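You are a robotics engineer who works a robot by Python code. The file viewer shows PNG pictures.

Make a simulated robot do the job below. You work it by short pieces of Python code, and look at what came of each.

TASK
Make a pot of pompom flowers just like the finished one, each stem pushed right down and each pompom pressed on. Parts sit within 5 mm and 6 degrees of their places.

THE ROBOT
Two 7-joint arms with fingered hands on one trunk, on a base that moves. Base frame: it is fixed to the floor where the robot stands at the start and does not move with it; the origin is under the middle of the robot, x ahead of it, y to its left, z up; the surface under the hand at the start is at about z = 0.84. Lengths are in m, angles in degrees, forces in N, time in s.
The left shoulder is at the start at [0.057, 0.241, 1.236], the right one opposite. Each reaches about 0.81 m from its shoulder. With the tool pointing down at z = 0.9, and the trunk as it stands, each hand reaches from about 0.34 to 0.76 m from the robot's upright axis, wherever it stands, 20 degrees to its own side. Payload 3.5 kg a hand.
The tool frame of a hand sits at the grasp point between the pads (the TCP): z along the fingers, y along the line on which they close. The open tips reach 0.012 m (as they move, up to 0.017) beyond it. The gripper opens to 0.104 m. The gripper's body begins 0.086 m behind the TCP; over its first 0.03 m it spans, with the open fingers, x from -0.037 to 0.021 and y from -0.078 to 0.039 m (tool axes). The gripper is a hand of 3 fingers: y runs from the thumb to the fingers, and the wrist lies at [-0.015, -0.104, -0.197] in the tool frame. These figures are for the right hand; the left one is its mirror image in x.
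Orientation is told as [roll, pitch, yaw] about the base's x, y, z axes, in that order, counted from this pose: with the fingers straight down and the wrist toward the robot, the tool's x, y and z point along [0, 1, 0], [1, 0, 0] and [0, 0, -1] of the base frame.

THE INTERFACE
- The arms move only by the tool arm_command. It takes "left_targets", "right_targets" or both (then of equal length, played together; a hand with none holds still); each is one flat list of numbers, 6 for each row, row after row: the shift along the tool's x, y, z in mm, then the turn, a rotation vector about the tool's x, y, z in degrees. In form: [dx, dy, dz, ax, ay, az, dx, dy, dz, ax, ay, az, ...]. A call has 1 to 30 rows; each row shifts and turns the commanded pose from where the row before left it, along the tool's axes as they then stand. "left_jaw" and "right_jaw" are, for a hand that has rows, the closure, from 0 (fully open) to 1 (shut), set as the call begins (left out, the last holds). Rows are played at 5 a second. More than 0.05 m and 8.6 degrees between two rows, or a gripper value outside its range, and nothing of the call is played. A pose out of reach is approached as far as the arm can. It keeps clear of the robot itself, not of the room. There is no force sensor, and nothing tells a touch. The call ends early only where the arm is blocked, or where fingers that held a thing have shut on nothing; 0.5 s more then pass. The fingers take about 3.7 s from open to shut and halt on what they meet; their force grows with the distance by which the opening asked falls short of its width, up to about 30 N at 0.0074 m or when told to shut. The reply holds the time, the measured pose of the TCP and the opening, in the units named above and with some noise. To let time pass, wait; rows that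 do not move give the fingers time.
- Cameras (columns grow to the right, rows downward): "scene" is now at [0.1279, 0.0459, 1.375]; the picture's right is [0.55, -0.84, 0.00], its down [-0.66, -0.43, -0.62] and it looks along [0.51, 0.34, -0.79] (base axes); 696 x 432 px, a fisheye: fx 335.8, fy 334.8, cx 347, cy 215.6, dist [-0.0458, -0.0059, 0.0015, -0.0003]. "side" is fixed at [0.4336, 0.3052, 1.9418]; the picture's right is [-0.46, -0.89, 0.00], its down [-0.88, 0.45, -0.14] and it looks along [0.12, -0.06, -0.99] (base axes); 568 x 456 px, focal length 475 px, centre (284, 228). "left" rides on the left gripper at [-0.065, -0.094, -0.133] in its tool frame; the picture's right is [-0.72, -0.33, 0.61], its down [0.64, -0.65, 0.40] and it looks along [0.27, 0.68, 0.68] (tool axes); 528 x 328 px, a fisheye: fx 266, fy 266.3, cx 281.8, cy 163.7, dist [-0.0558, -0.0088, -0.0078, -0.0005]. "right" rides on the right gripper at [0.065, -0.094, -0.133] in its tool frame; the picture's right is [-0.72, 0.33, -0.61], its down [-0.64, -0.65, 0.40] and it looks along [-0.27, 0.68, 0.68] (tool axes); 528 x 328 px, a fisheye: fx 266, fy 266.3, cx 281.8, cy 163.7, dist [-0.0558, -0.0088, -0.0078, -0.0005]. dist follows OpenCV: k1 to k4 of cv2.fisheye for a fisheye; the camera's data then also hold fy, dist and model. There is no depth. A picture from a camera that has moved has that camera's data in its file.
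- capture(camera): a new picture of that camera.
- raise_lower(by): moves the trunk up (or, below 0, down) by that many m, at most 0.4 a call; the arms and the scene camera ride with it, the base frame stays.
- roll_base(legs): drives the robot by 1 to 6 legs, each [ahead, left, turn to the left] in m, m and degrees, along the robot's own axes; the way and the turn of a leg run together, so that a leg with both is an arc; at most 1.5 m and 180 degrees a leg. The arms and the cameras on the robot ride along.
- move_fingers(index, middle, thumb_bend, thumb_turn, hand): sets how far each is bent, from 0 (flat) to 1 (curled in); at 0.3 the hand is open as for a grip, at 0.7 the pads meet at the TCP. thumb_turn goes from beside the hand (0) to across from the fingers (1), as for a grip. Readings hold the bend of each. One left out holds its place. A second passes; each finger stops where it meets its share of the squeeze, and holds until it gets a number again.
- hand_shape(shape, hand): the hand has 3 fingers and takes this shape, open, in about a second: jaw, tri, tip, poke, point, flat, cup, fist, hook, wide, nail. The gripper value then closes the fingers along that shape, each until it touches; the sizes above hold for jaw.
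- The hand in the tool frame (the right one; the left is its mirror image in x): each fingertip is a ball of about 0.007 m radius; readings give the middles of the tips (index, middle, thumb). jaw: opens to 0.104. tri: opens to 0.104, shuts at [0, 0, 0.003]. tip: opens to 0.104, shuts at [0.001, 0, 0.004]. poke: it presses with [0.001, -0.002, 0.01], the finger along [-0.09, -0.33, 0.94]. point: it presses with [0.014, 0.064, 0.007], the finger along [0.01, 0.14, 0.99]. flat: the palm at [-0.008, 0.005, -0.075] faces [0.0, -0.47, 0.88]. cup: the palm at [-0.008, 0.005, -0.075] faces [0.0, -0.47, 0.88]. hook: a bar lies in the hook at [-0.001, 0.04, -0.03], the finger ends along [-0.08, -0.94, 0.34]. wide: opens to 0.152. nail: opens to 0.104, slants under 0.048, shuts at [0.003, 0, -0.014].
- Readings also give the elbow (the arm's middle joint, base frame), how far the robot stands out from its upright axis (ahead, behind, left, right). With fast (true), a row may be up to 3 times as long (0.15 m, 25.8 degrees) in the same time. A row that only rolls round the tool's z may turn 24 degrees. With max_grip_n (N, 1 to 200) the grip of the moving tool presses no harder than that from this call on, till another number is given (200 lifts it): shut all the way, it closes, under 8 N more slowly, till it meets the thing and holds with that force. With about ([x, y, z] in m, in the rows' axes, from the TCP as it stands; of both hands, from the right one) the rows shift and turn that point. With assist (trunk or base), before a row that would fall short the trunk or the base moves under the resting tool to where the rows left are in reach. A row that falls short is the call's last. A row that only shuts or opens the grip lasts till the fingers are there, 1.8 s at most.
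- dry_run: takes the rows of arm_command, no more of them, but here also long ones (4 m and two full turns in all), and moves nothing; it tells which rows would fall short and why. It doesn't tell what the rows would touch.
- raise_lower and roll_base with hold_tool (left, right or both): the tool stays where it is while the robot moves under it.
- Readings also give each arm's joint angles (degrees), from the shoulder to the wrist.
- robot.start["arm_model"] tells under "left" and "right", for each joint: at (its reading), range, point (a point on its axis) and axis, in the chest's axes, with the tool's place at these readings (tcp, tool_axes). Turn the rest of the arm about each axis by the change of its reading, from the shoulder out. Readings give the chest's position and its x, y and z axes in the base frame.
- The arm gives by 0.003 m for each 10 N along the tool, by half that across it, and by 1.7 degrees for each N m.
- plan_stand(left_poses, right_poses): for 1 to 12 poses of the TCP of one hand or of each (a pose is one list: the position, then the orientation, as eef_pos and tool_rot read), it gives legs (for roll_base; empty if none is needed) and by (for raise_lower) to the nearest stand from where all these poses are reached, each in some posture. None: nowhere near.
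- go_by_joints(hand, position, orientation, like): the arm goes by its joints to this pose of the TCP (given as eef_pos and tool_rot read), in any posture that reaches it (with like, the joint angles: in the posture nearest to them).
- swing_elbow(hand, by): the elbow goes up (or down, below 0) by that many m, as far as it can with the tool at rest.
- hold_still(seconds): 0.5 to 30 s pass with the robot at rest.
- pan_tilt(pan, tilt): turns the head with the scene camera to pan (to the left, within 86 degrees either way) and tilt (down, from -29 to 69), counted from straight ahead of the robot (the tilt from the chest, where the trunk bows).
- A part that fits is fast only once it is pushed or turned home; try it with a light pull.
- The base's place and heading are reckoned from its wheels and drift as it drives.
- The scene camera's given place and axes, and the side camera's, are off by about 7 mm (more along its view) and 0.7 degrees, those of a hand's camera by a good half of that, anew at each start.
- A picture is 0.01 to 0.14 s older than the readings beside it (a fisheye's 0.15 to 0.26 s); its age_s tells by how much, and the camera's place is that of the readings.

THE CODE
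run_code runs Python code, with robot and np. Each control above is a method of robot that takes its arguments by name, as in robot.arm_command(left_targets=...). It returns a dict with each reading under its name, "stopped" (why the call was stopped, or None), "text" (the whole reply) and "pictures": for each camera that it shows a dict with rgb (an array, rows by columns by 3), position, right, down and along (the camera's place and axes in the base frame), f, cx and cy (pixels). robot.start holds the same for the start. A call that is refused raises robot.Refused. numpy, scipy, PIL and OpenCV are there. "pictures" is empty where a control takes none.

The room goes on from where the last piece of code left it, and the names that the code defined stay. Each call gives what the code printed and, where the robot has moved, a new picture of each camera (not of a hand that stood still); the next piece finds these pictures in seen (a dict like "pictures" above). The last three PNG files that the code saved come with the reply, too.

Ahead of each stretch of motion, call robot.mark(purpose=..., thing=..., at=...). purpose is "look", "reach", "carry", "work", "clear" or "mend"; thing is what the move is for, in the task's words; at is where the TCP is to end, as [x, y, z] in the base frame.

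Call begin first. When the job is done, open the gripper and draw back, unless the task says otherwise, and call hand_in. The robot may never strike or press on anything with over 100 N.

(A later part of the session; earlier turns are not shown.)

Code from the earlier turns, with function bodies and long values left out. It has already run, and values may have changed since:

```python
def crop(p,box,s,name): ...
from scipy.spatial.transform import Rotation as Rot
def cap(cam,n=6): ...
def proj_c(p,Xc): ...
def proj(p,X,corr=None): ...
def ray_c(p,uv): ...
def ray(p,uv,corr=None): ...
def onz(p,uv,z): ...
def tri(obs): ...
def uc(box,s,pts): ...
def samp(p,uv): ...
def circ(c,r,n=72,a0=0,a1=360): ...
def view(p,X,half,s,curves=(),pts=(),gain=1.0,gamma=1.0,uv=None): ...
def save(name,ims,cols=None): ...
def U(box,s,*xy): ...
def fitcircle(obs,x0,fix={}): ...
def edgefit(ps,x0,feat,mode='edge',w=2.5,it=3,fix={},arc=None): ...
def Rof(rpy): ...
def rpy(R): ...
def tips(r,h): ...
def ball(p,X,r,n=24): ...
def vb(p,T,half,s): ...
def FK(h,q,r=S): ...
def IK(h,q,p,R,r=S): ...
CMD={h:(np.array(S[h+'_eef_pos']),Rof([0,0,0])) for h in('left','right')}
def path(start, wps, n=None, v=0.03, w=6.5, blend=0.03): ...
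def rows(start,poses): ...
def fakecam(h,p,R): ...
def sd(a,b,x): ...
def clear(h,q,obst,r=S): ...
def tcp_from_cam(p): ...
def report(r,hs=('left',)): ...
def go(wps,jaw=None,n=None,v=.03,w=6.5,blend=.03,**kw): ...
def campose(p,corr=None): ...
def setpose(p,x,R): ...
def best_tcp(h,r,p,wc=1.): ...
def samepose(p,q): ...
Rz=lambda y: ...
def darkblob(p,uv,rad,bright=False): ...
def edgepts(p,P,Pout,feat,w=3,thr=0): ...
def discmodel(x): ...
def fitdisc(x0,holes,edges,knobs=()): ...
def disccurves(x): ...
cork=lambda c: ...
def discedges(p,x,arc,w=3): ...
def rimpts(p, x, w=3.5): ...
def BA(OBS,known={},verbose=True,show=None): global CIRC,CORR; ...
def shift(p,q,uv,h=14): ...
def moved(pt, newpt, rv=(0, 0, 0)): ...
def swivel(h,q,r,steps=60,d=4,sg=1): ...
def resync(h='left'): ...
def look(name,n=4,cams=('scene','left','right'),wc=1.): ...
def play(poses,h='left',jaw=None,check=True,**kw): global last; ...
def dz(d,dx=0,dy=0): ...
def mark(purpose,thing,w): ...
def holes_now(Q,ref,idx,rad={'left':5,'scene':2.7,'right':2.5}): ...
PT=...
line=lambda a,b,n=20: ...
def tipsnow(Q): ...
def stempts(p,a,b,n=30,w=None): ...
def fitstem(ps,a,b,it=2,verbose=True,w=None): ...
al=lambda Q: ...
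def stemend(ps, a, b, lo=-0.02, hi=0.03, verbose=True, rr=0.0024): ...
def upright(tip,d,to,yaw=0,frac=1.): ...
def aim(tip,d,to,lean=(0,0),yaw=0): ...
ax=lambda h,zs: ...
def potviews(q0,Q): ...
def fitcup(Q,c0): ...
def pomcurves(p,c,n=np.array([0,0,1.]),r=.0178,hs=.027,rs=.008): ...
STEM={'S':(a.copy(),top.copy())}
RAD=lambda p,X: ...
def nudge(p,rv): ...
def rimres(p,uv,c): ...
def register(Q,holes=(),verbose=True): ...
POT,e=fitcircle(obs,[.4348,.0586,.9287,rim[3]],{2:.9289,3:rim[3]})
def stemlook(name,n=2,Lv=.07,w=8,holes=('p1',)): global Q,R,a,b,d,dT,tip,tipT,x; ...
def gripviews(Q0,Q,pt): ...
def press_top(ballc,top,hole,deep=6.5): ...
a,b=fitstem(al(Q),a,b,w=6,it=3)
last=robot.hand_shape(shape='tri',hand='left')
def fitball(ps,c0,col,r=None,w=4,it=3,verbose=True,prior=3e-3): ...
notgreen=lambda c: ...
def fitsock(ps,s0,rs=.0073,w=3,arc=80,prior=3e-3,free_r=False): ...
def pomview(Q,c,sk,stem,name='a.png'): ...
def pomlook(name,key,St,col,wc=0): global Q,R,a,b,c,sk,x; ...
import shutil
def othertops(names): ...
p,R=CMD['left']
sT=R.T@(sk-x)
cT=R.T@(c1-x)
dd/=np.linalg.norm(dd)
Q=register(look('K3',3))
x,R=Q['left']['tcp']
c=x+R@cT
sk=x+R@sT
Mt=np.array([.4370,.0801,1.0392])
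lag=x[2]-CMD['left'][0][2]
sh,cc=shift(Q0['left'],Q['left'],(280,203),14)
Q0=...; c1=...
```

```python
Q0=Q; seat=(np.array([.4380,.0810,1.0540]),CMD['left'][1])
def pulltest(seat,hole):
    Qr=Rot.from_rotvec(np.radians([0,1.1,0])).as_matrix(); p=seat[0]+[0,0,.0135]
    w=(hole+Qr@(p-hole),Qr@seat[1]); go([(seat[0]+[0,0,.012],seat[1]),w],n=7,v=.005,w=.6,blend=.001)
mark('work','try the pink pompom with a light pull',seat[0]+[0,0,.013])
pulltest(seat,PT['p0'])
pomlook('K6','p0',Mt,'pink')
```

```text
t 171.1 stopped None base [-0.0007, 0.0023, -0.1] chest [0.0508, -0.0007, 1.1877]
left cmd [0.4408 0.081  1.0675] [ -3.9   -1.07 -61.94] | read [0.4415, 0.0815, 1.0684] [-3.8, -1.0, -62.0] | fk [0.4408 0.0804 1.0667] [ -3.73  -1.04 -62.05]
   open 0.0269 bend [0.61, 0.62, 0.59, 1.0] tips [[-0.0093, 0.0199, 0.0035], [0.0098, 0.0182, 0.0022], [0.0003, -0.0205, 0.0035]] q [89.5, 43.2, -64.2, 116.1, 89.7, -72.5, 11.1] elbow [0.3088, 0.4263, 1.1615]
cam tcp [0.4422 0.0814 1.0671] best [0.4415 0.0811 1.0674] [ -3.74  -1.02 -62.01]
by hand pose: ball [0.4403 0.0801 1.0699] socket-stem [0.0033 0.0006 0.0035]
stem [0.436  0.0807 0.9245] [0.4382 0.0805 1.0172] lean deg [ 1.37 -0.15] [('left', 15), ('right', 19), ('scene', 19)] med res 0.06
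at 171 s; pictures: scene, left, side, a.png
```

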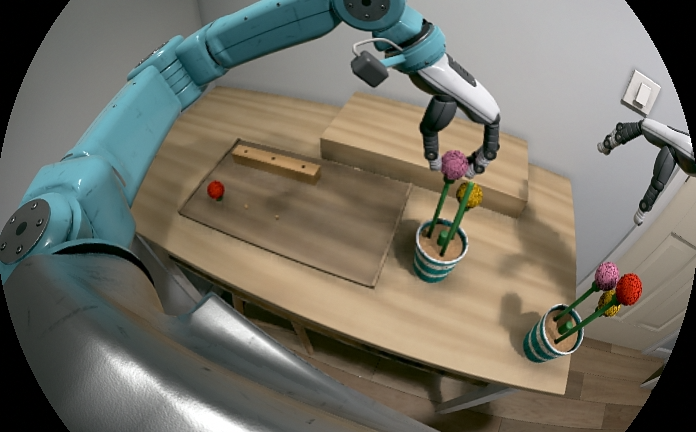

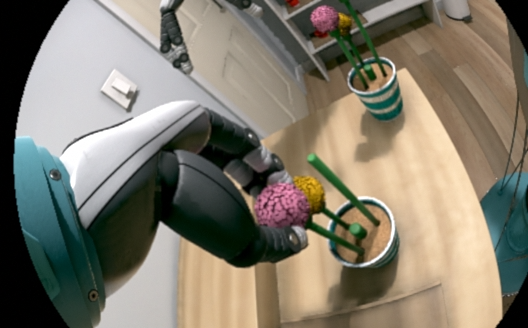

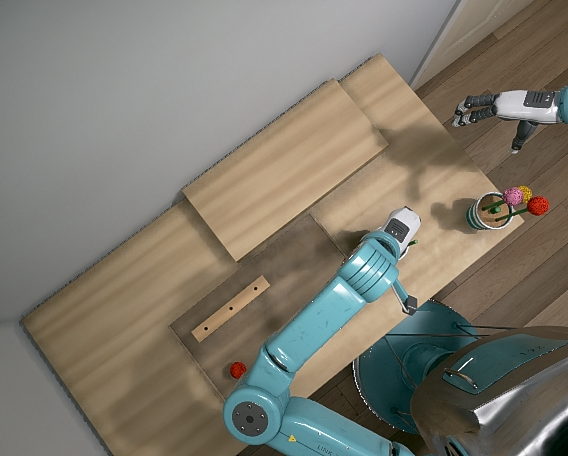

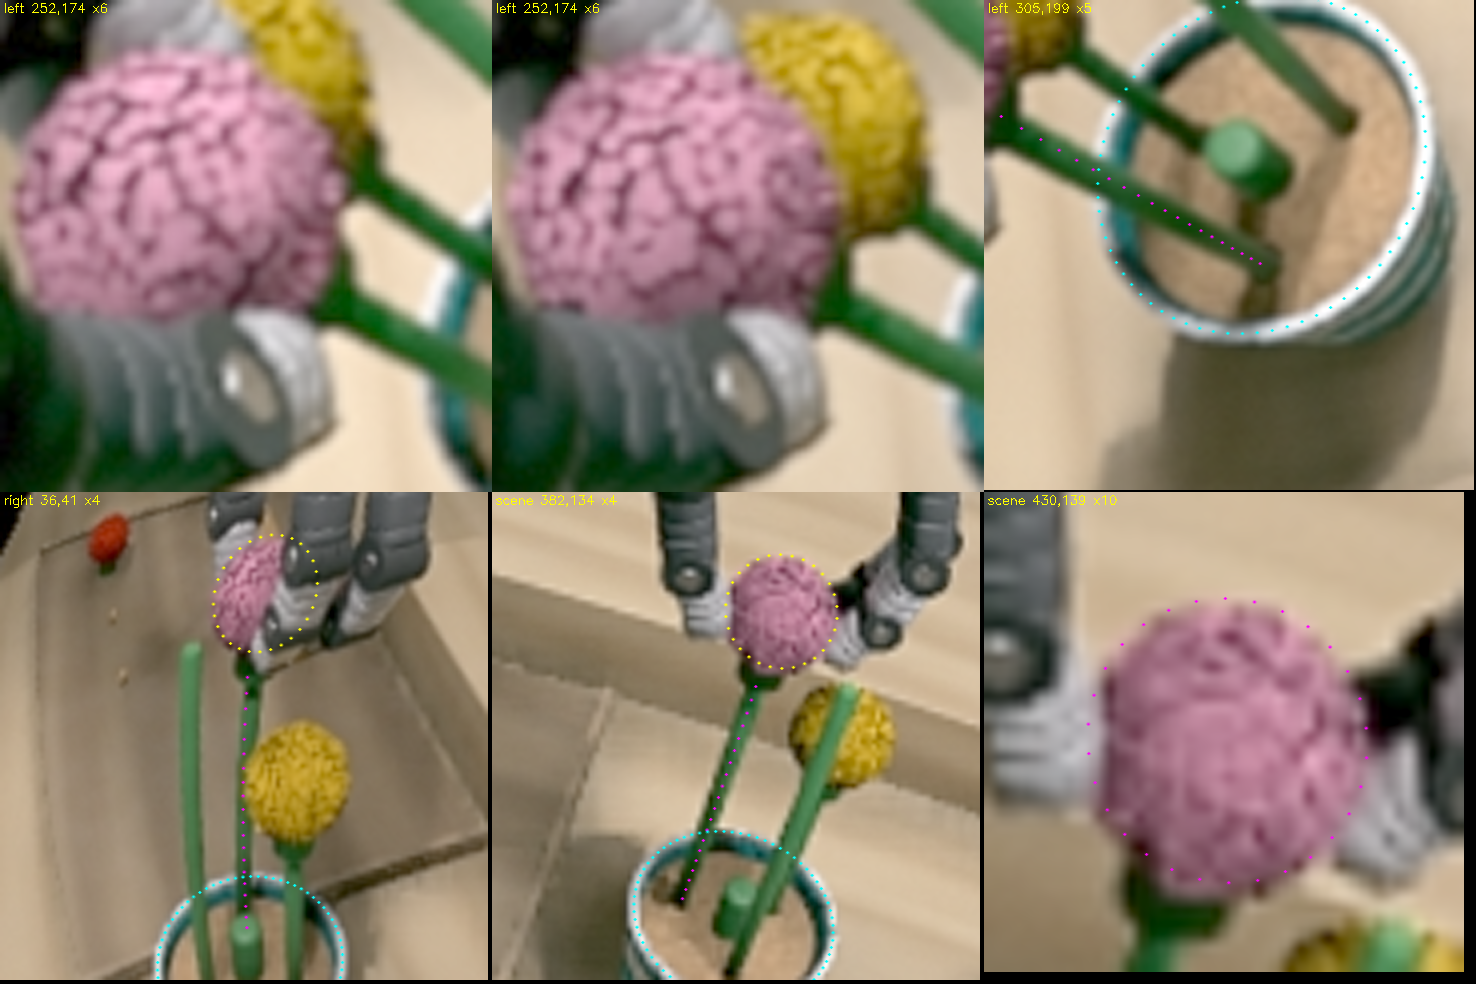

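```python
Rq=seat[1]; s=seat[0]+[-.0008,.0003,0]; w=(s+[0,.0005,-.003],Rq); mark('work','push the pink flower right down',w)
go([(s+[0,0,.010],Rq),w],n=7,v=.004,w=.6,blend=.002)
mark('clear','pink pompom',s+[0,0,.07])
play([(s+[0,0,z],Rq) for z in(-.0015,0,.0005,.0005)],jaw=.57)
Q0=Q; pomlook('K7','p0',Mt,'pink',wc=1); c1=fitball(al(Q),c,'pink',r=.0172,w=4,prior=2e-3)
cy=fitball([Q['right'],Q['scene']],np.array([.4526,.0463,1.021]),'yel',r=.0172,w=5,prior=np.array([3e-3,3e-3,5e-4]))
```

```text
t 172.9 stopped None base [-0.0007, 0.0023, -0.1] chest [0.0504, -0.0006, 1.1878]
left cmd [0.4372 0.0818 1.051 ] [ -2.93  -1.58 -61.96] | read [0.4374, 0.0808, 1.0547] [-3.1, -1.7, -61.9] | fk [0.437  0.0808 1.0535] [ -3.06  -1.76 -62.09]
   open 0.027 bend [0.61, 0.62, 0.59, 1.0] tips [[-0.0093, 0.0199, 0.0035], [0.0098, 0.0182, 0.0022], [0.0003, -0.0205, 0.0035]] q [87.5, 44.4, -64.7, 118.4, 87.3, -70.6, 11.5] elbow [0.3037, 0.4326, 1.1522]
t 174.2 stopped None base [-0.0007, 0.0023, -0.1] chest [0.0507, -0.0005, 1.1877]
left cmd [0.4372 0.0813 1.0545] [ -2.93  -1.58 -61.96] | read [0.4373, 0.0808, 1.0547] [-3.2, -1.5, -61.9] | fk [0.4372 0.0814 1.0534] [ -3.26  -1.48 -61.96]
   open 0.0439 bend [0.53, 0.53, 0.54, 1.0] tips [[-0.0089, 0.0289, 0.0044], [0.0097, 0.029, 0.0036], [-0.0005, -0.0302, 0.0034]] q [87.6, 44.3, -64.7, 118.2, 87.5, -70.9, 11.6] elbow [0.3041, 0.4334, 1.153]
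cam tcp [0.438  0.0823 1.0543] best [0.4374 0.0814 1.0542] [ -3.1   -1.52 -61.97]
by hand pose: ball [0.4362 0.0805 1.0567] socket-stem [-0.0005  0.0009 -0.0097]
stem [0.4353 0.0809 0.9245] [0.4355 0.0805 1.0172] lean deg [ 0.11 -0.27] [('left', 16), ('right', 24), ('scene', 21)] med res 0.09
pink [0.435  0.0799 1.0568] r 0.0172 [('left', 56), ('right', 38), ('scene', 54)] 1.11
yel [0.4526 0.0484 1.0208] r 0.0172 [('right', 59), ('scene', 48)] 0.98
at 174 s; pictures: scene, left, side, a.png
```

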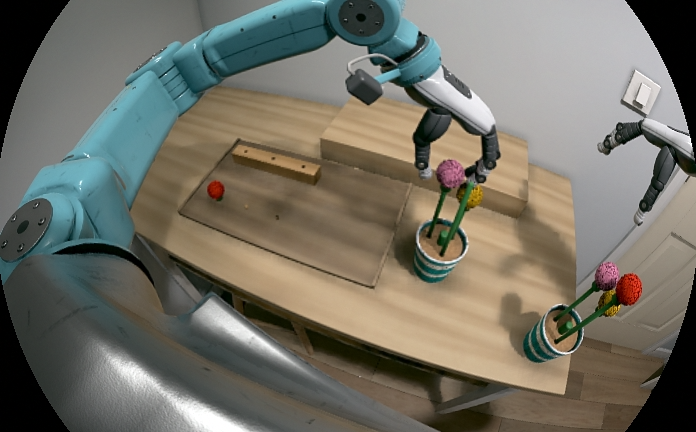

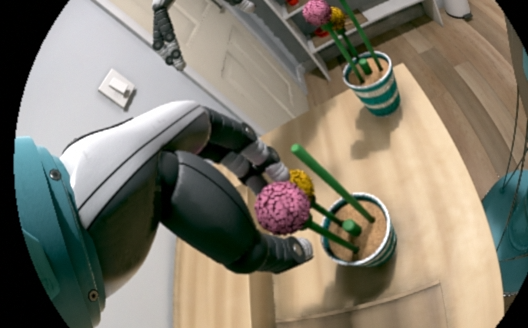

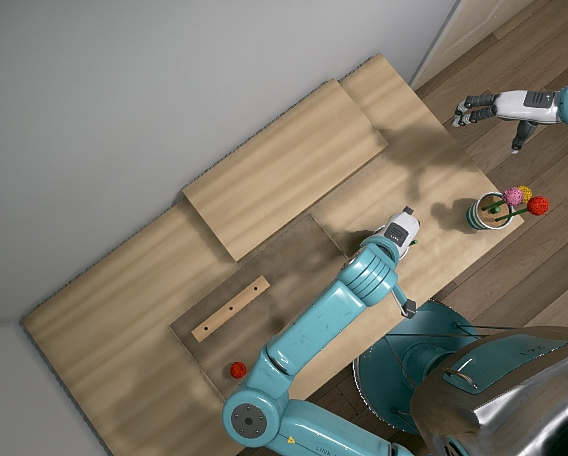

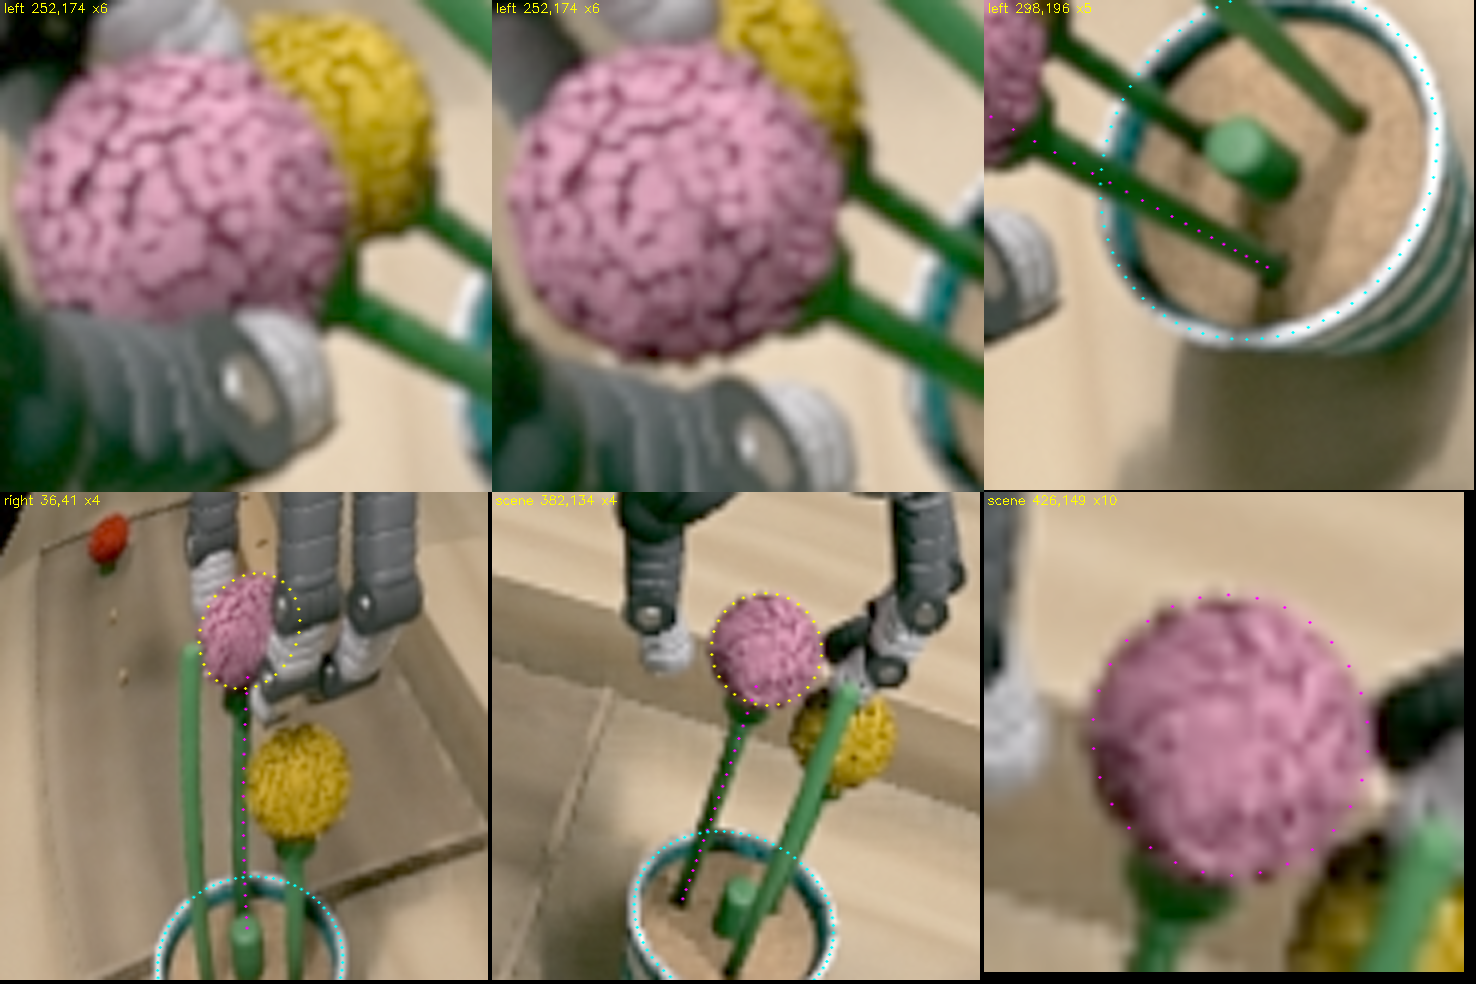

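```python
print(CMD['left'][0], rpy(CMD['left'][1]))
print(PT); print(STEM); print(POT)
```

```text
[0.4372 0.0813 1.0545] [ -2.9316  -1.5826 -61.9595]
{'Mt': array([0.4548, 0.4998, 0.9963]), 'Mb': array([0.4539, 0.499 , 0.8793]), 'Lt': array([0.4686, 0.4314, 1.0311]), 'Lb': array([0.4684, 0.4313, 0.8782]), 'St': array([0.4822, 0.3625, 0.9621]), 'Sb': array([0.4825, 0.3624, 0.8776]), 'red': array([0.3424, 0.4774, 0.8746]), 'yel': array([0.3562, 0.4083, 0.8759]), 'pink': array([0.3699, 0.3397, 0.8756]), 'h1': array([0.4248, 0.248 , 0.8779]), 'h2': array([0.4288, 0.2117, 0.8783]), 'h3': array([0.4583, 0.2336, 0.8781]), 'knob': array([0.4373, 0.2312, 0.903 ]), 'r1': array([0.4343, 0.5262, 0.8772]), 'r2': array([0.4629, 0.5327, 0.8758]), 'r3': array([0.5027, 0.3359, 0.8778]), 'r4': array([0.4744, 0.3303, 0.877 ]), 'b1': array([0.5543, 0.3728, 0.8973]), 'b2': array([0.7503, 0.4084, 0.8992]), 'Fpink': array([ 0.4058, -0.1614,  1.0571]), 'Fred': array([ 0.371 , -0.174 ,  1.0932]), 'Fknob': array([ 0.3918, -0.1782,  0.944 ]), 'Fhp': array([ 0.4058, -0.1625,  0.9193]), 'Fhr': array([ 0.3716, -0.1756,  0.9192]), 'Fyel': array([ 0.3972, -0.2008,  1.019 ]), 'Fh': array([0.4096, 0.0646, 0.9722]), 'p1': array([0.4161, 0.0499, 0.9195]), 'p2': array([0.4522, 0.0462, 0.9195]), 'p0': array([0.4369, 0.0802, 0.9195]), 'pk': array([0.4315, 0.0603, 0.9419]), 'lefti': array([0.3586, 0.4317, 1.0975]), 'leftm': array([0.3586, 0.4487, 1.0965]), 'leftt': array([0.2396, 0.4377, 1.0985]), 'righti': array([0.3995, 0.0731, 1.2733]), 'rightm': array([0.3995, 0.0561, 1.2723]), 'rightt': array([0.2805, 0.0671, 1.2743]), 'Bli': array([0.4638, 0.2245, 0.9419]), 'Blm': array([0.4638, 0.2415, 0.942 ]), 'Blt': array([0.4119, 0.2305, 0.943 ])}
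{'S': (array([0.4527, 0.0485, 0.9245]), array([0.452 , 0.0459, 1.0045])), 'M': (array([0.4374, 0.0801, 0.9245]), array([0.4365, 0.0802, 1.0397])), 'L': (array([0.4161, 0.05  , 0.9245]), array([0.4161, 0.0497, 1.074 ]))}
[0.4344 0.0585 0.9289 0.0393]
at 174 s; pictures: none, as the robot has not moved
```

```python
Q=look('r0',2)
print(Q.keys())
save('a.png',[view(Q['scene'],PT['red'],60,5,[ball(Q['scene'],PT['red'],.0175,30)],gamma=.7),view(Q['side'],PT['red'],60,5,[ball(Q['side'],PT['red'],.0175,30)],gamma=.7),view(Q['scene'],np.array([.43,.06,1.0]),100,3,gamma=.7),view(Q['right'],np.array([.43,.06,1.0]),100,3,gamma=.7)],2)
```

```text
cam tcp [0.438  0.0823 1.0543] best [0.4374 0.0814 1.0542] [ -3.1   -1.52 -61.97]
dict_keys(['scene', 'left', 'right'])
Traceback (most recent call last):
  File "code81", line 3, in <module>
    save('a.png',[view(Q['scene'],PT['red'],60,5,[ball(Q['scene'],PT['red'],.0175,30)],gamma=.7),view(Q['side'],PT['red'],60,5,[ball(Q['side'],PT['red'],.0175,30)],gamma=.7),view(Q['scene'],np.array([.43,.06,1.0]),100,3,gamma=.7),view(Q['right'],np.array([.43,.06,1.0]),100,3,gamma=.7)],2)
                                                                                                      ~^^^^^^^^
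KeyError: 'side'
at 174 s; pictures: none, as the robot has not moved
```

```python
sd=cap('side',2)
save('a.png',[view(Q['scene'],PT['red'],60,5,[ball(Q['scene'],PT['red'],.0175,30)],gamma=.7),view(sd,PT['red'],60,5,[ball(sd,PT['red'],.0175,30)],gamma=.7),view(Q['scene'],np.array([.43,.06,1.0]),100,3,gamma=.7),view(Q['right'],np.array([.43,.06,1.0]),100,3,gamma=.7)],2)
print(last['text'])
```

```text
clock: 174.2
left_eef_pos: [0.4373, 0.0808, 1.0547]
left_tool_rot: [-3.2, -1.5, -61.9]
left_opening: 0.0439
left_shape: tri
left_bend: [0.53, 0.53, 0.54, 1.0]
left_fingertips: [[-0.0089, 0.0289, 0.0044], [0.0097, 0.029, 0.0036], [-0.0005, -0.0302, 0.0034]]
left_joint angles: [87.6, 44.3, -64.7, 118.2, 87.5, -70.9, 11.6]
left_elbow: [0.3041, 0.4334, 1.153]
right_eef_pos: [0.5296, -0.1487, 1.1089]
right_tool_rot: [12.0, -6.0, 35.8]
right_opening: 0.1037
right_shape: jaw
right_bend: [0.3, 0.3, 0.3, 0.97]
right_fingertips: [[0.0059, 0.0572, 0.004], [-0.0112, 0.0591, 0.0045], [0.0003, -0.0591, 0.0021]]
right_joint angles: [86.5, 47.2, -54.1, 103.4, -94.5, 74.1, -159.4]
right_elbow: [0.2898, -0.4453, 1.1571]
left joints allow a turn about the tool's z of: [170.0, -190.0]
trunk travel left (down, up): [-0.282, 0.472]
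robot x, y, heading: [-0.0007, 0.0023, -0.1]
stands out: [0.604, 0.24, 0.503, 0.523]
chest position: [0.0507, -0.0005, 1.1877]
chest axes: [[0.9898, 0.0, -0.1421], [0.0, 1.0, 0.0], [0.1421, 0.0, 0.9898]]
head pan, tilt: [33.3, 52.0]
at 174 s; pictures: a.png
```

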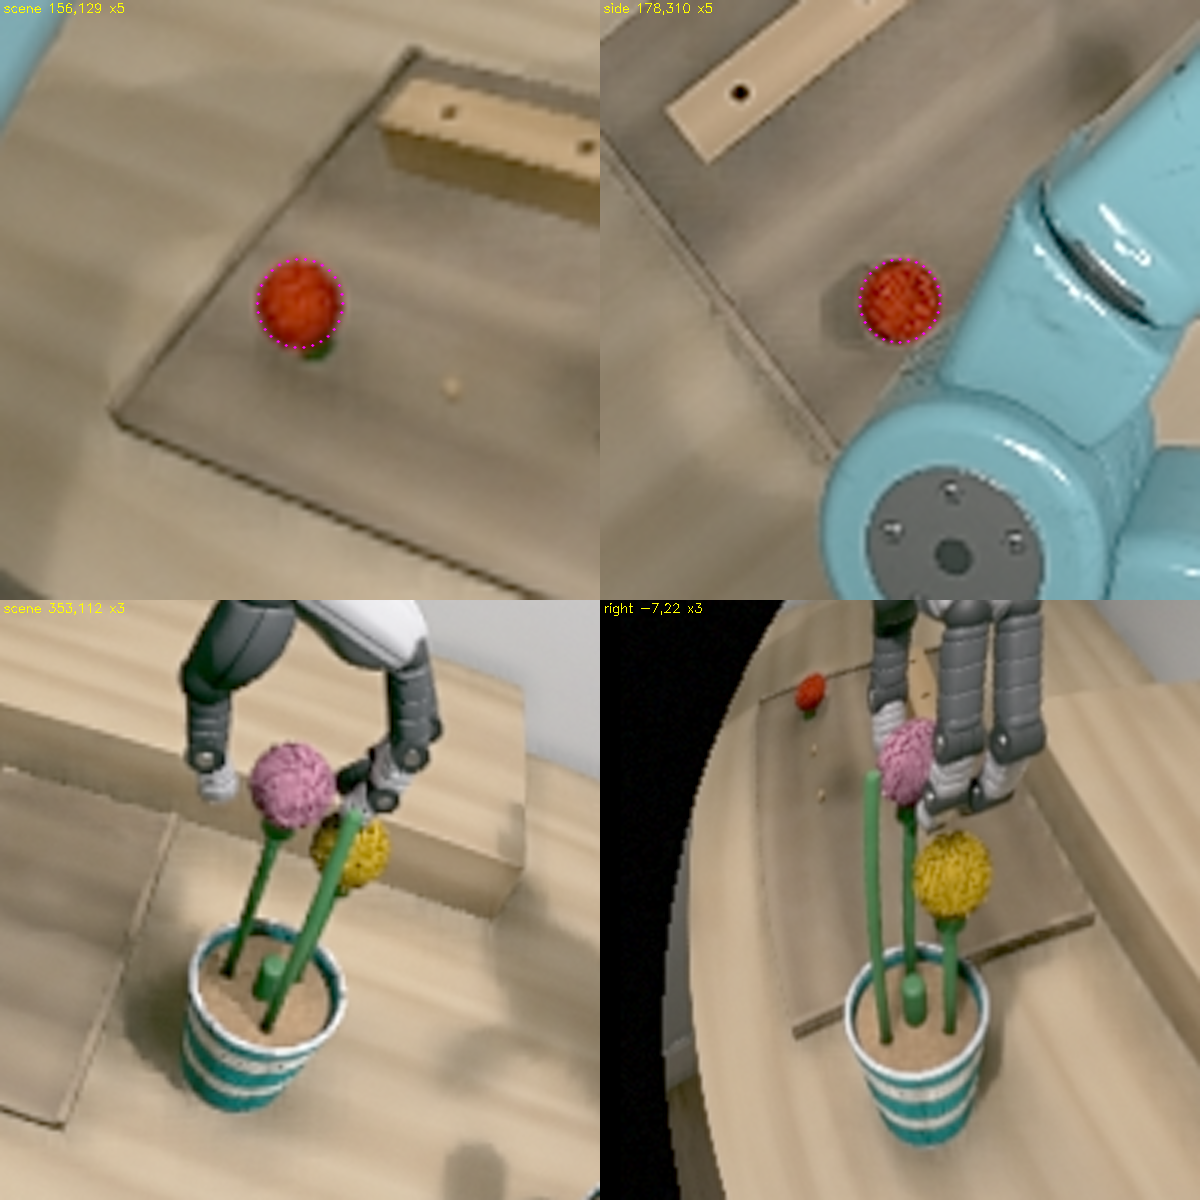

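```python
p,Rq=CMD['left']; g=np.array([0.3424,0.4774,0.8763]); yaw=-22
mid=np.array([0.392,0.27,1.115])
wps=[(p+[0,0,.04],Rq),(p+[0,0,.08],Rq),(mid,Rz(-48)),(g+[0,0,.08],Rz(yaw)),(g,Rz(yaw))]
ps=path(CMD['left'],wps,30,.03,6.5,.03)
for q in ps: print(q[0].round(3),rpy(q[1]).round(1))
print(robot.dry_run(left_targets=rows(CMD['left'],ps))['text'])
```

```text
[0.437 0.081 1.055] [ -2.9  -1.6 -62. ]
[0.437 0.081 1.06 ] [ -2.9  -1.6 -62. ]
[0.437 0.081 1.068] [ -2.9  -1.6 -62. ]
[0.437 0.081 1.081] [ -2.9  -1.6 -62. ]
[0.437 0.081 1.099] [ -2.9  -1.6 -62. ]
[0.437 0.082 1.121] [ -2.9  -1.6 -61.9]
[0.434 0.094 1.132] [ -2.8  -1.5 -61.1]
[0.428 0.119 1.131] [ -2.4  -1.2 -59.2]
[0.422 0.145 1.128] [ -2.   -1.  -57.2]
[0.415 0.172 1.125] [ -1.6  -0.7 -55.3]
[0.409 0.199 1.122] [ -1.2  -0.5 -53.3]
[0.403 0.225 1.12 ] [ -0.7  -0.3 -51.3]
[0.396 0.252 1.116] [ -0.3  -0.1 -49.3]
[0.391 0.276 1.108] [ -0.1  -0.  -47. ]
[0.385 0.298 1.093] [ -0.   -0.  -44.4]
[0.38  0.32  1.077] [ -0.   -0.  -41.7]
[0.375 0.341 1.06 ] [ -0.  -0. -39.]
[0.37  0.363 1.044] [ -0.   -0.  -36.4]
[0.365 0.384 1.027] [ -0.   -0.  -33.7]
[0.36  0.406 1.011] [ -0.  -0. -31.]
[0.354 0.427 0.995] [ -0.   -0.  -28.3]
[0.349 0.449 0.978] [ -0.   -0.  -25.6]
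[0.345 0.467 0.961] [ -0.   -0.  -23.3]
[0.343 0.476 0.941] [ -0.   -0.  -22.2]
[0.342 0.477 0.92 ] [  0.   0. -22.]
[0.342 0.477 0.902] [  0.   0. -22.]
[0.342 0.477 0.889] [  0.   0. -22.]
[0.342 0.477 0.881] [  0.   0. -22.]
[0.342 0.477 0.877] [  0.   0. -22.]
[0.342 0.477 0.876] [  0.   0. -22.]
every row is in reach
left fingertips at the last pose, as now bent (base frame): [[0.367, 0.459, 0.872], [0.373, 0.475, 0.873], [0.315, 0.489, 0.873]]
at 174 s; pictures: scene, side
```

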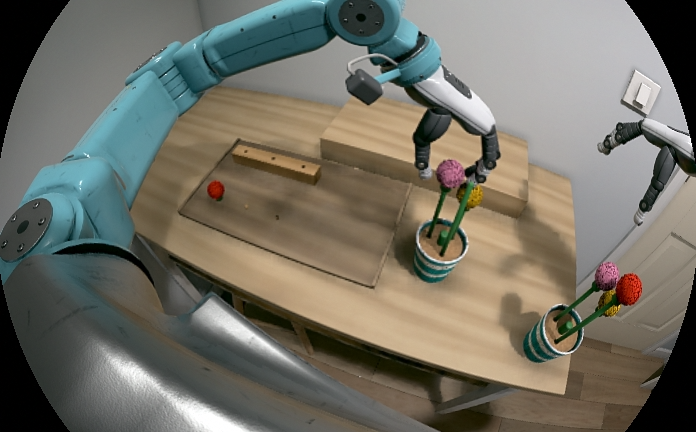

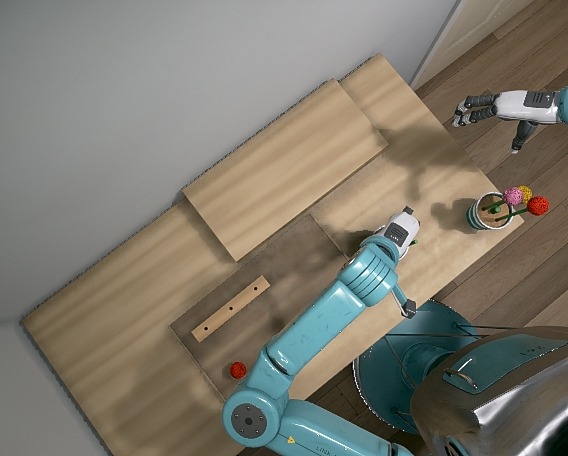

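```python
mark('reach','red pompom',g)
play(ps,jaw=.55)
Q=register(look('r1',3),verbose=False); x,R=Q['left']['tcp']
cr=fitball([Q['left'],Q['scene'],Q['right']],PT['red'],'red',r=.0172)
print('ball in tool',R.T@(cr-x), R.T@(PT['red']-x))
save('a.png',[view(Q['left'],cr,75,4,[ball(Q['left'],cr,.0173,40)],gamma=.7),view(Q['scene'],cr,50,6,[ball(Q['scene'],cr,.0173,30)],gamma=.7),view(Q['scene'],np.array([.43,.06,1.0]),75,4,gamma=.7),view(Q['right'],np.array([.43,.06,1.0]),75,4,gamma=.7)],2)
```

```text
t 180.4 stopped None base [-0.0007, 0.0023, -0.1] chest [0.0506, -0.0005, 1.1882]
left cmd [0.3424 0.4774 0.8763] [  0.   0. -22.] | read [0.3434, 0.4792, 0.875] [-0.2, -0.1, -22.2] | fk [0.3433 0.477  0.8756] [ -0.21  -0.16 -22.2 ]
   open 0.0469 bend [0.53, 0.52, 0.52, 1.0] tips [[-0.0075, 0.0297, 0.0047], [0.0091, 0.0318, 0.0043], [0.0004, -0.0307, 0.0021]] q [72.9, 108.1, -94.8, 114.8, 105.3, -25.8, -30.2] elbow [0.0103, 0.5373, 1.2108]
cam tcp [0.3428 0.4785 0.8754] best [0.343  0.478  0.8756] [ -0.14  -0.08 -22.16]
  no rim in left
red [0.3421 0.4769 0.8738] r 0.0172 [('left', 59), ('scene', 60), ('right', 60)] 0.68
ball in tool [-0.0014 -0.0005  0.0017] [-0.0008 -0.0003  0.001 ]
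at 180 s; pictures: scene, left, side, a.png
```

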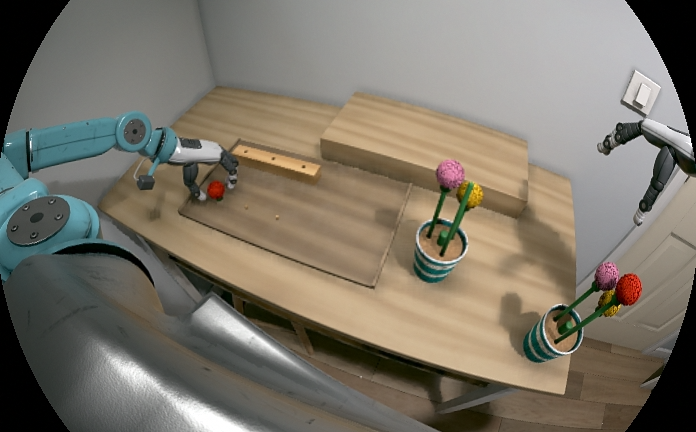

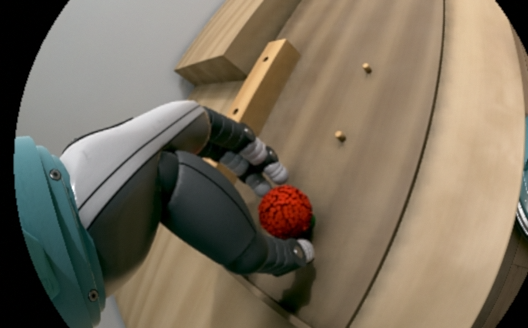

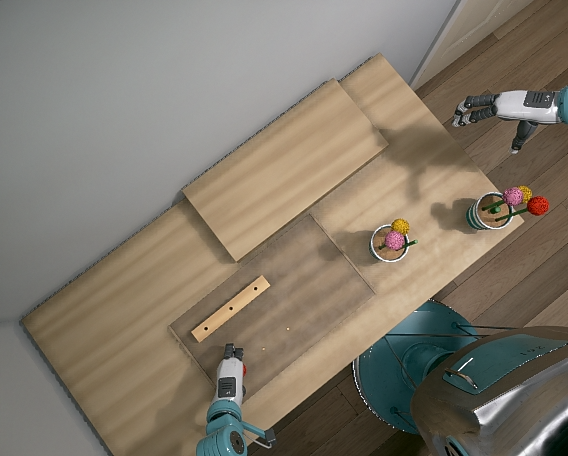

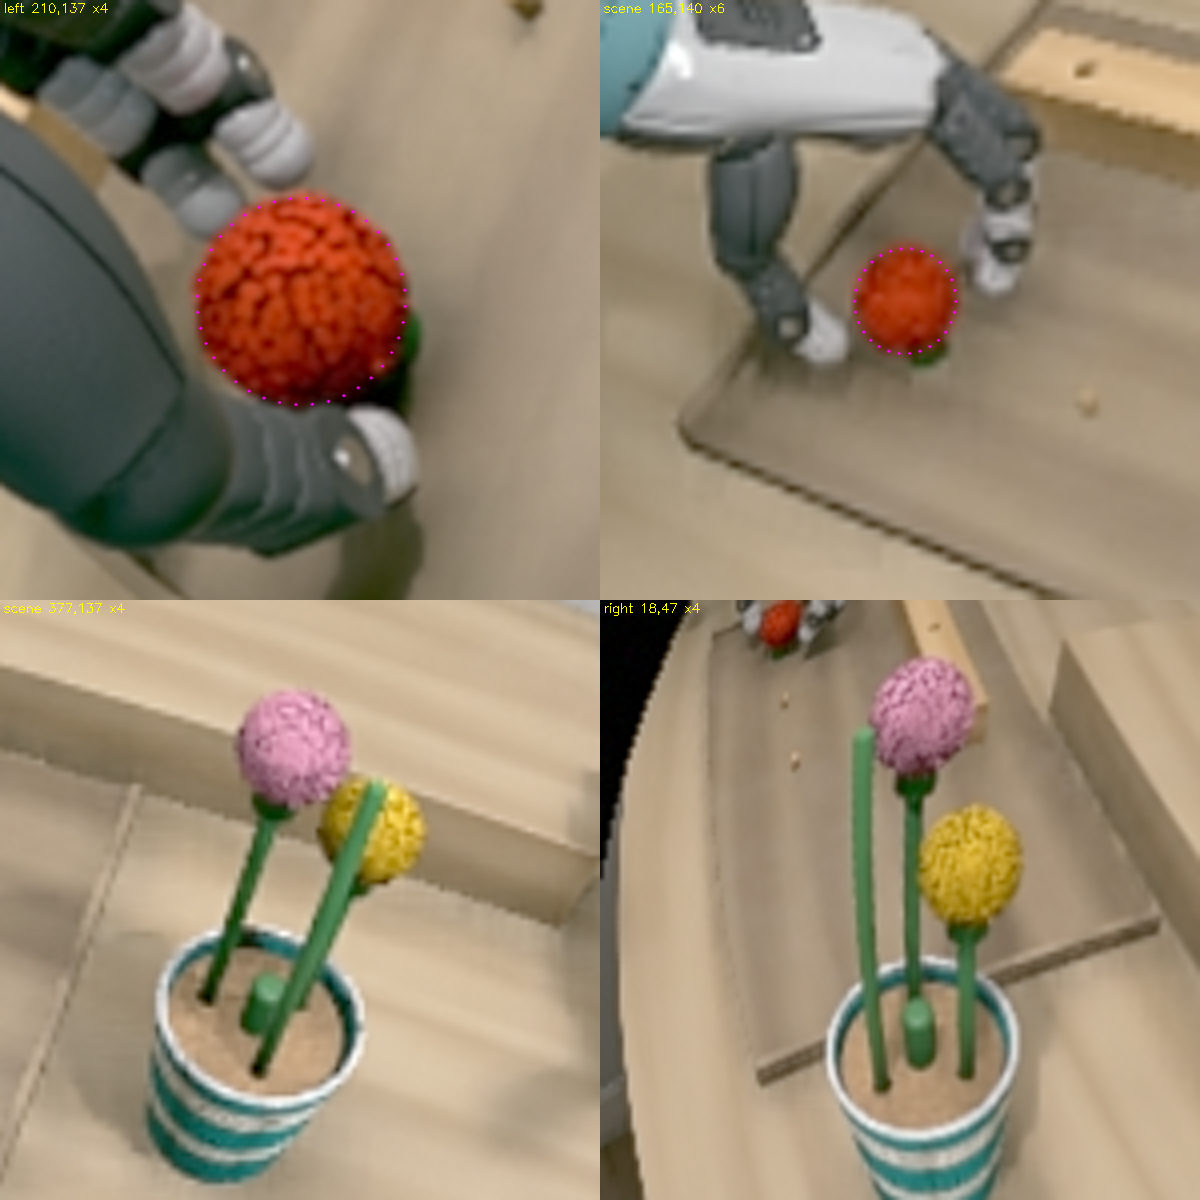

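```python
aL,bL=fitstem([Q['right'],Q['scene']],STEM['L'][0],STEM['L'][1]-[0,0,.006],w=4,it=3)
topL=stemend([Q['right'],Q['scene']],bL+[0,0,.003],aL,lo=-.004); print('top',topL)
cT=R.T@((PT['red']+cr)/2-x); print(cT)
Qa=Q
mark('reach','red pompom',g)
play([CMD['left']],jaw=1,max_grip_n=7)
Q=register(look('r2',2),verbose=False); x,R=Q['left']['tcp']; c=x+R@cT
save('a.png',[view(q['left'],cr,75,4,[ball(q['left'],cr,.0173,40)],gamma=.7) for q in (Qa,Q)]+[view(q['scene'],cr,30,10,[ball(q['scene'],cr,.0173,30)],gamma=.7) for q in (Qa,Q)],2)
```

```text
stem [0.4161 0.05   0.9245] [0.4162 0.0504 1.068 ] lean deg [0.05 0.17] [('right', 25), ('scene', 6)] med res 0.03
end offsets [0.0037 0.0031]
top [0.4162 0.0504 1.0744]
[-0.0011 -0.0004  0.0014]
t 182.2 stopped None base [-0.0007, 0.0023, -0.1] chest [0.0505, -0.0005, 1.1882]
left cmd [0.3424 0.4774 0.8763] [  0.   0. -22.] | read [0.3433, 0.4792, 0.8751] [-0.2, -0.1, -22.2] | fk [0.3423 0.4772 0.875 ] [ -0.2    0.04 -22.28]
   open 0.0287 bend [0.59, 0.6, 0.59, 1.0] tips [[-0.0089, 0.02, 0.0034], [0.0093, 0.0202, 0.0046], [0.0, -0.0213, 0.0032]] q [72.8, 108.1, -94.8, 114.8, 105.2, -25.9, -30.2] elbow [0.0103, 0.5373, 1.2108]
cam tcp [0.3428 0.4785 0.8756] best [0.3427 0.4781 0.8755] [ -0.13  -0.03 -22.18]
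  no rim in left
at 182 s; pictures: scene, left, side, a.png
```

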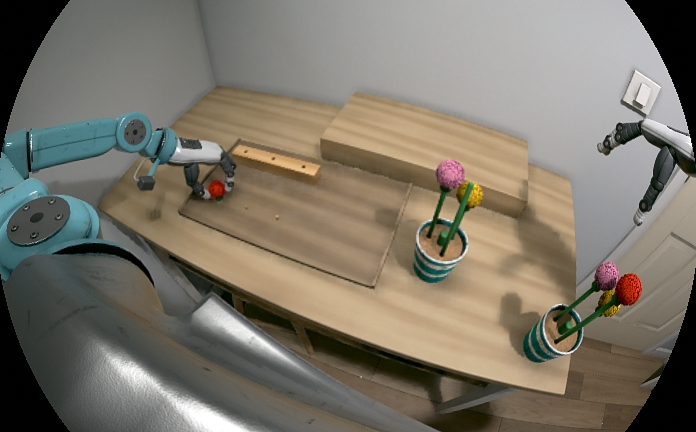

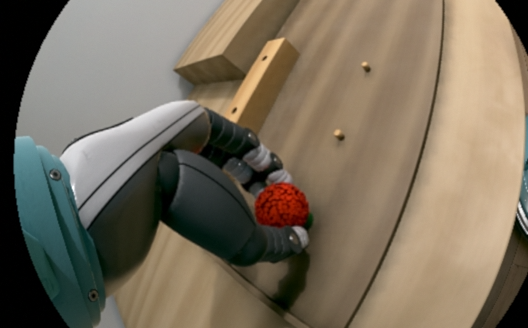

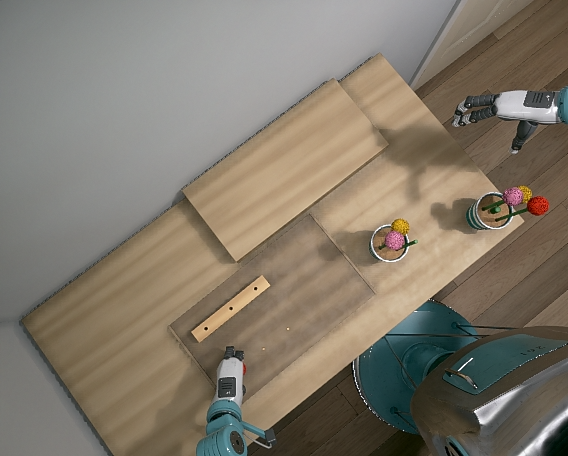

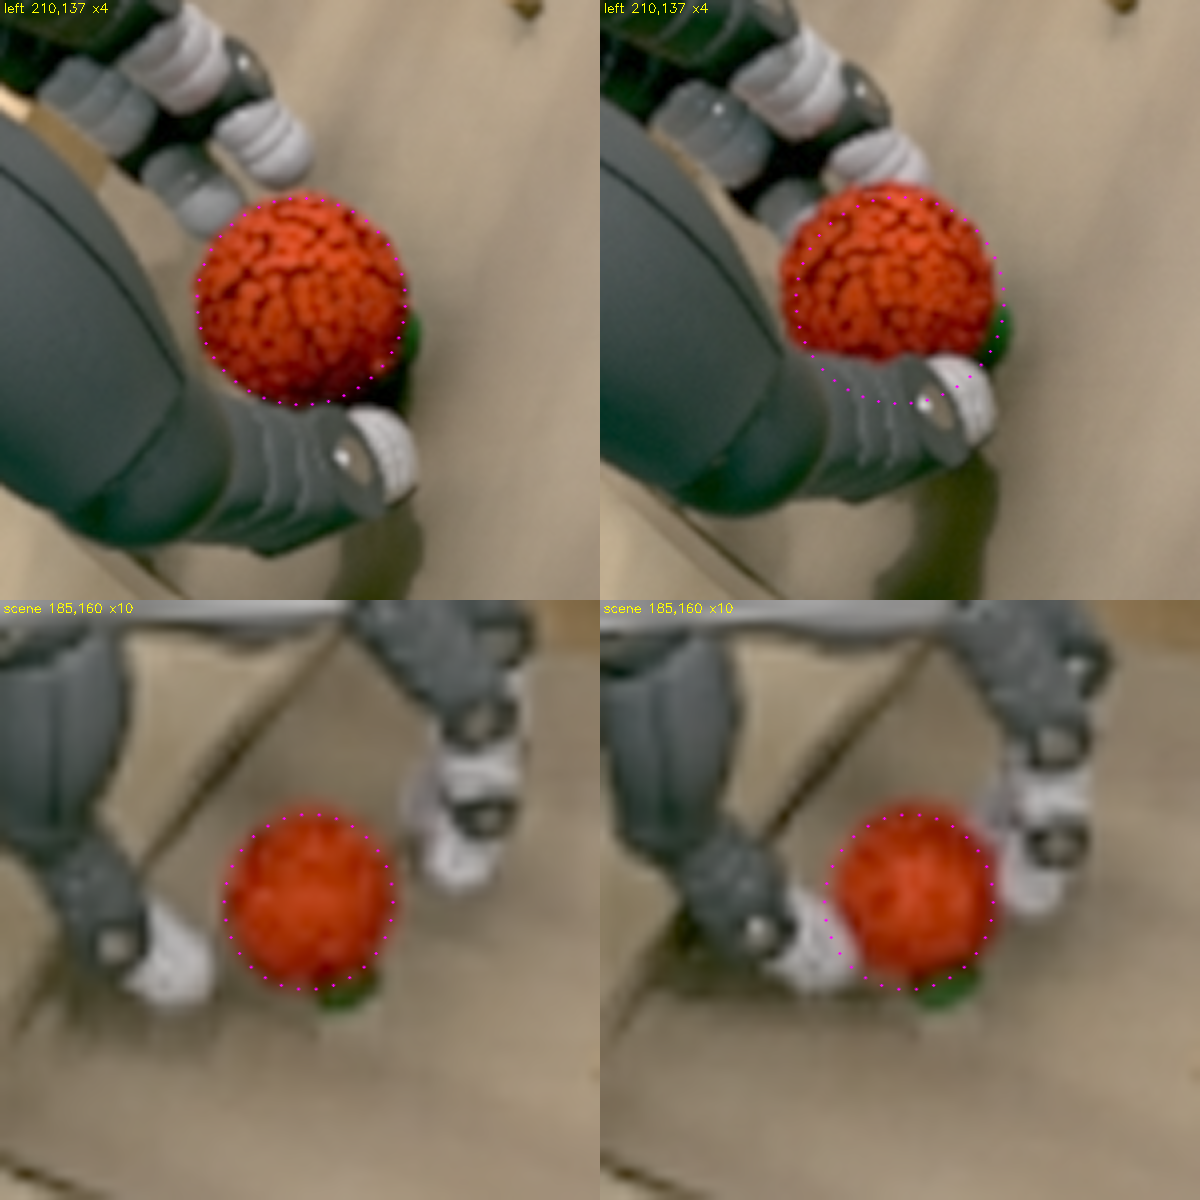

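```python
hov=topL+[0,0,.064]
mark('carry','red pompom',hov)
go([dz(.045)],v=.015,n=5)
assert last['left_opening']>.018
p,Rq=CMD['left']
wps=[(p+[0.004,-0.01,.05],Rz(-24)),(np.array([.388,.25,1.125]),Rz(-48)),(hov+[-.004,.04,.008],Rz(-61)),(hov,Rz(-62))]
go(wps,v=.03,blend=.06,max_grip_n=12)
Q=register(look('r3',4)); x,R=Q['left']['tcp']
c=fitball(al(Q),x+R@cT,'red',r=.0172)
sk=fitsock(al(Q),c-[0,0,.026],rs=.0076)
a,b=fitstem(al(Q),aL,bL,w=4,it=3); top=stemend(al(Q),b+[0,0,.003],a,lo=-.004); print('top',top)
print('tilt',np.degrees((c-sk)[:2]/(c-sk)[2]),np.linalg.norm(c-sk),'cT',R.T@(c-x))
pomview(Q,c,sk,top)
```

```text
t 183.6 stopped None base [-0.0007, 0.0023, -0.1] chest [0.0524, 0.0009, 1.1881]
left cmd [0.3424 0.4774 0.9213] [  0.   0. -22.] | read [0.3428, 0.4779, 0.9208] [-0.2, -0.1, -22.2] | fk [0.3436 0.4783 0.9204] [ -0.2   -0.01 -22.28]
   open 0.0268 bend [0.59, 0.6, 0.6, 1.0] tips [[-0.0089, 0.02, 0.0034], [0.0087, 0.02, 0.0044], [0.0, -0.0213, 0.0032]] q [76.0, 112.1, -88.9, 117.8, 105.8, -34.3, -27.6] elbow [-0.008, 0.5326, 1.2194]
t 189.3 stopped None base [-0.0007, 0.0023, -0.1] chest [0.0523, 0.0009, 1.1885]
left cmd [0.4162 0.0504 1.1384] [  0.   0. -62.] | read [0.4168, 0.051, 1.1377] [-0.2, -0.1, -62.0] | fk [0.4182 0.052  1.1378] [ -0.16  -0.06 -61.99]
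   open 0.0265 bend [0.6, 0.6, 0.6, 1.0] tips [[-0.0089, 0.02, 0.0038], [0.0085, 0.0207, 0.0023], [0.0003, -0.0195, 0.0031]] q [100.1, 35.5, -61.6, 116.1, 92.1, -80.8, 20.6] elbow [0.3291, 0.3947, 1.2095]
cam tcp [0.4167 0.051  1.1386] best [0.417  0.0511 1.1381] [ -0.08  -0.07 -61.99]
  reg left [-0.46  0.38] 37 0.1 []
  reg right [-0.17  0.02] 43 0.08 []
  reg scene [0.08 0.16] 29 0.09 []
red [0.4164 0.05   1.1389] r 0.0172 [('left', 38), ('right', 23), ('scene', 49)] 0.96
socket [0.4163 0.0516 1.1126] 0.0076 [('left', 24), ('right', 24), ('scene', 24)] 0.25
stem [0.4162 0.05   0.9245] [0.4161 0.05   1.068 ] lean deg [-0.05 -0.  ] [('left', 21), ('right', 22), ('scene', 6)] med res 0.04
end offsets [0.0033 0.0041 0.0043]
top [0.4161 0.05   1.0751]
tilt [ 0.3499 -3.4427] 0.026405148062735077 cT [-0.001   0.0008 -0.0008]
at 189 s; pictures: scene, left, side, a.png
```

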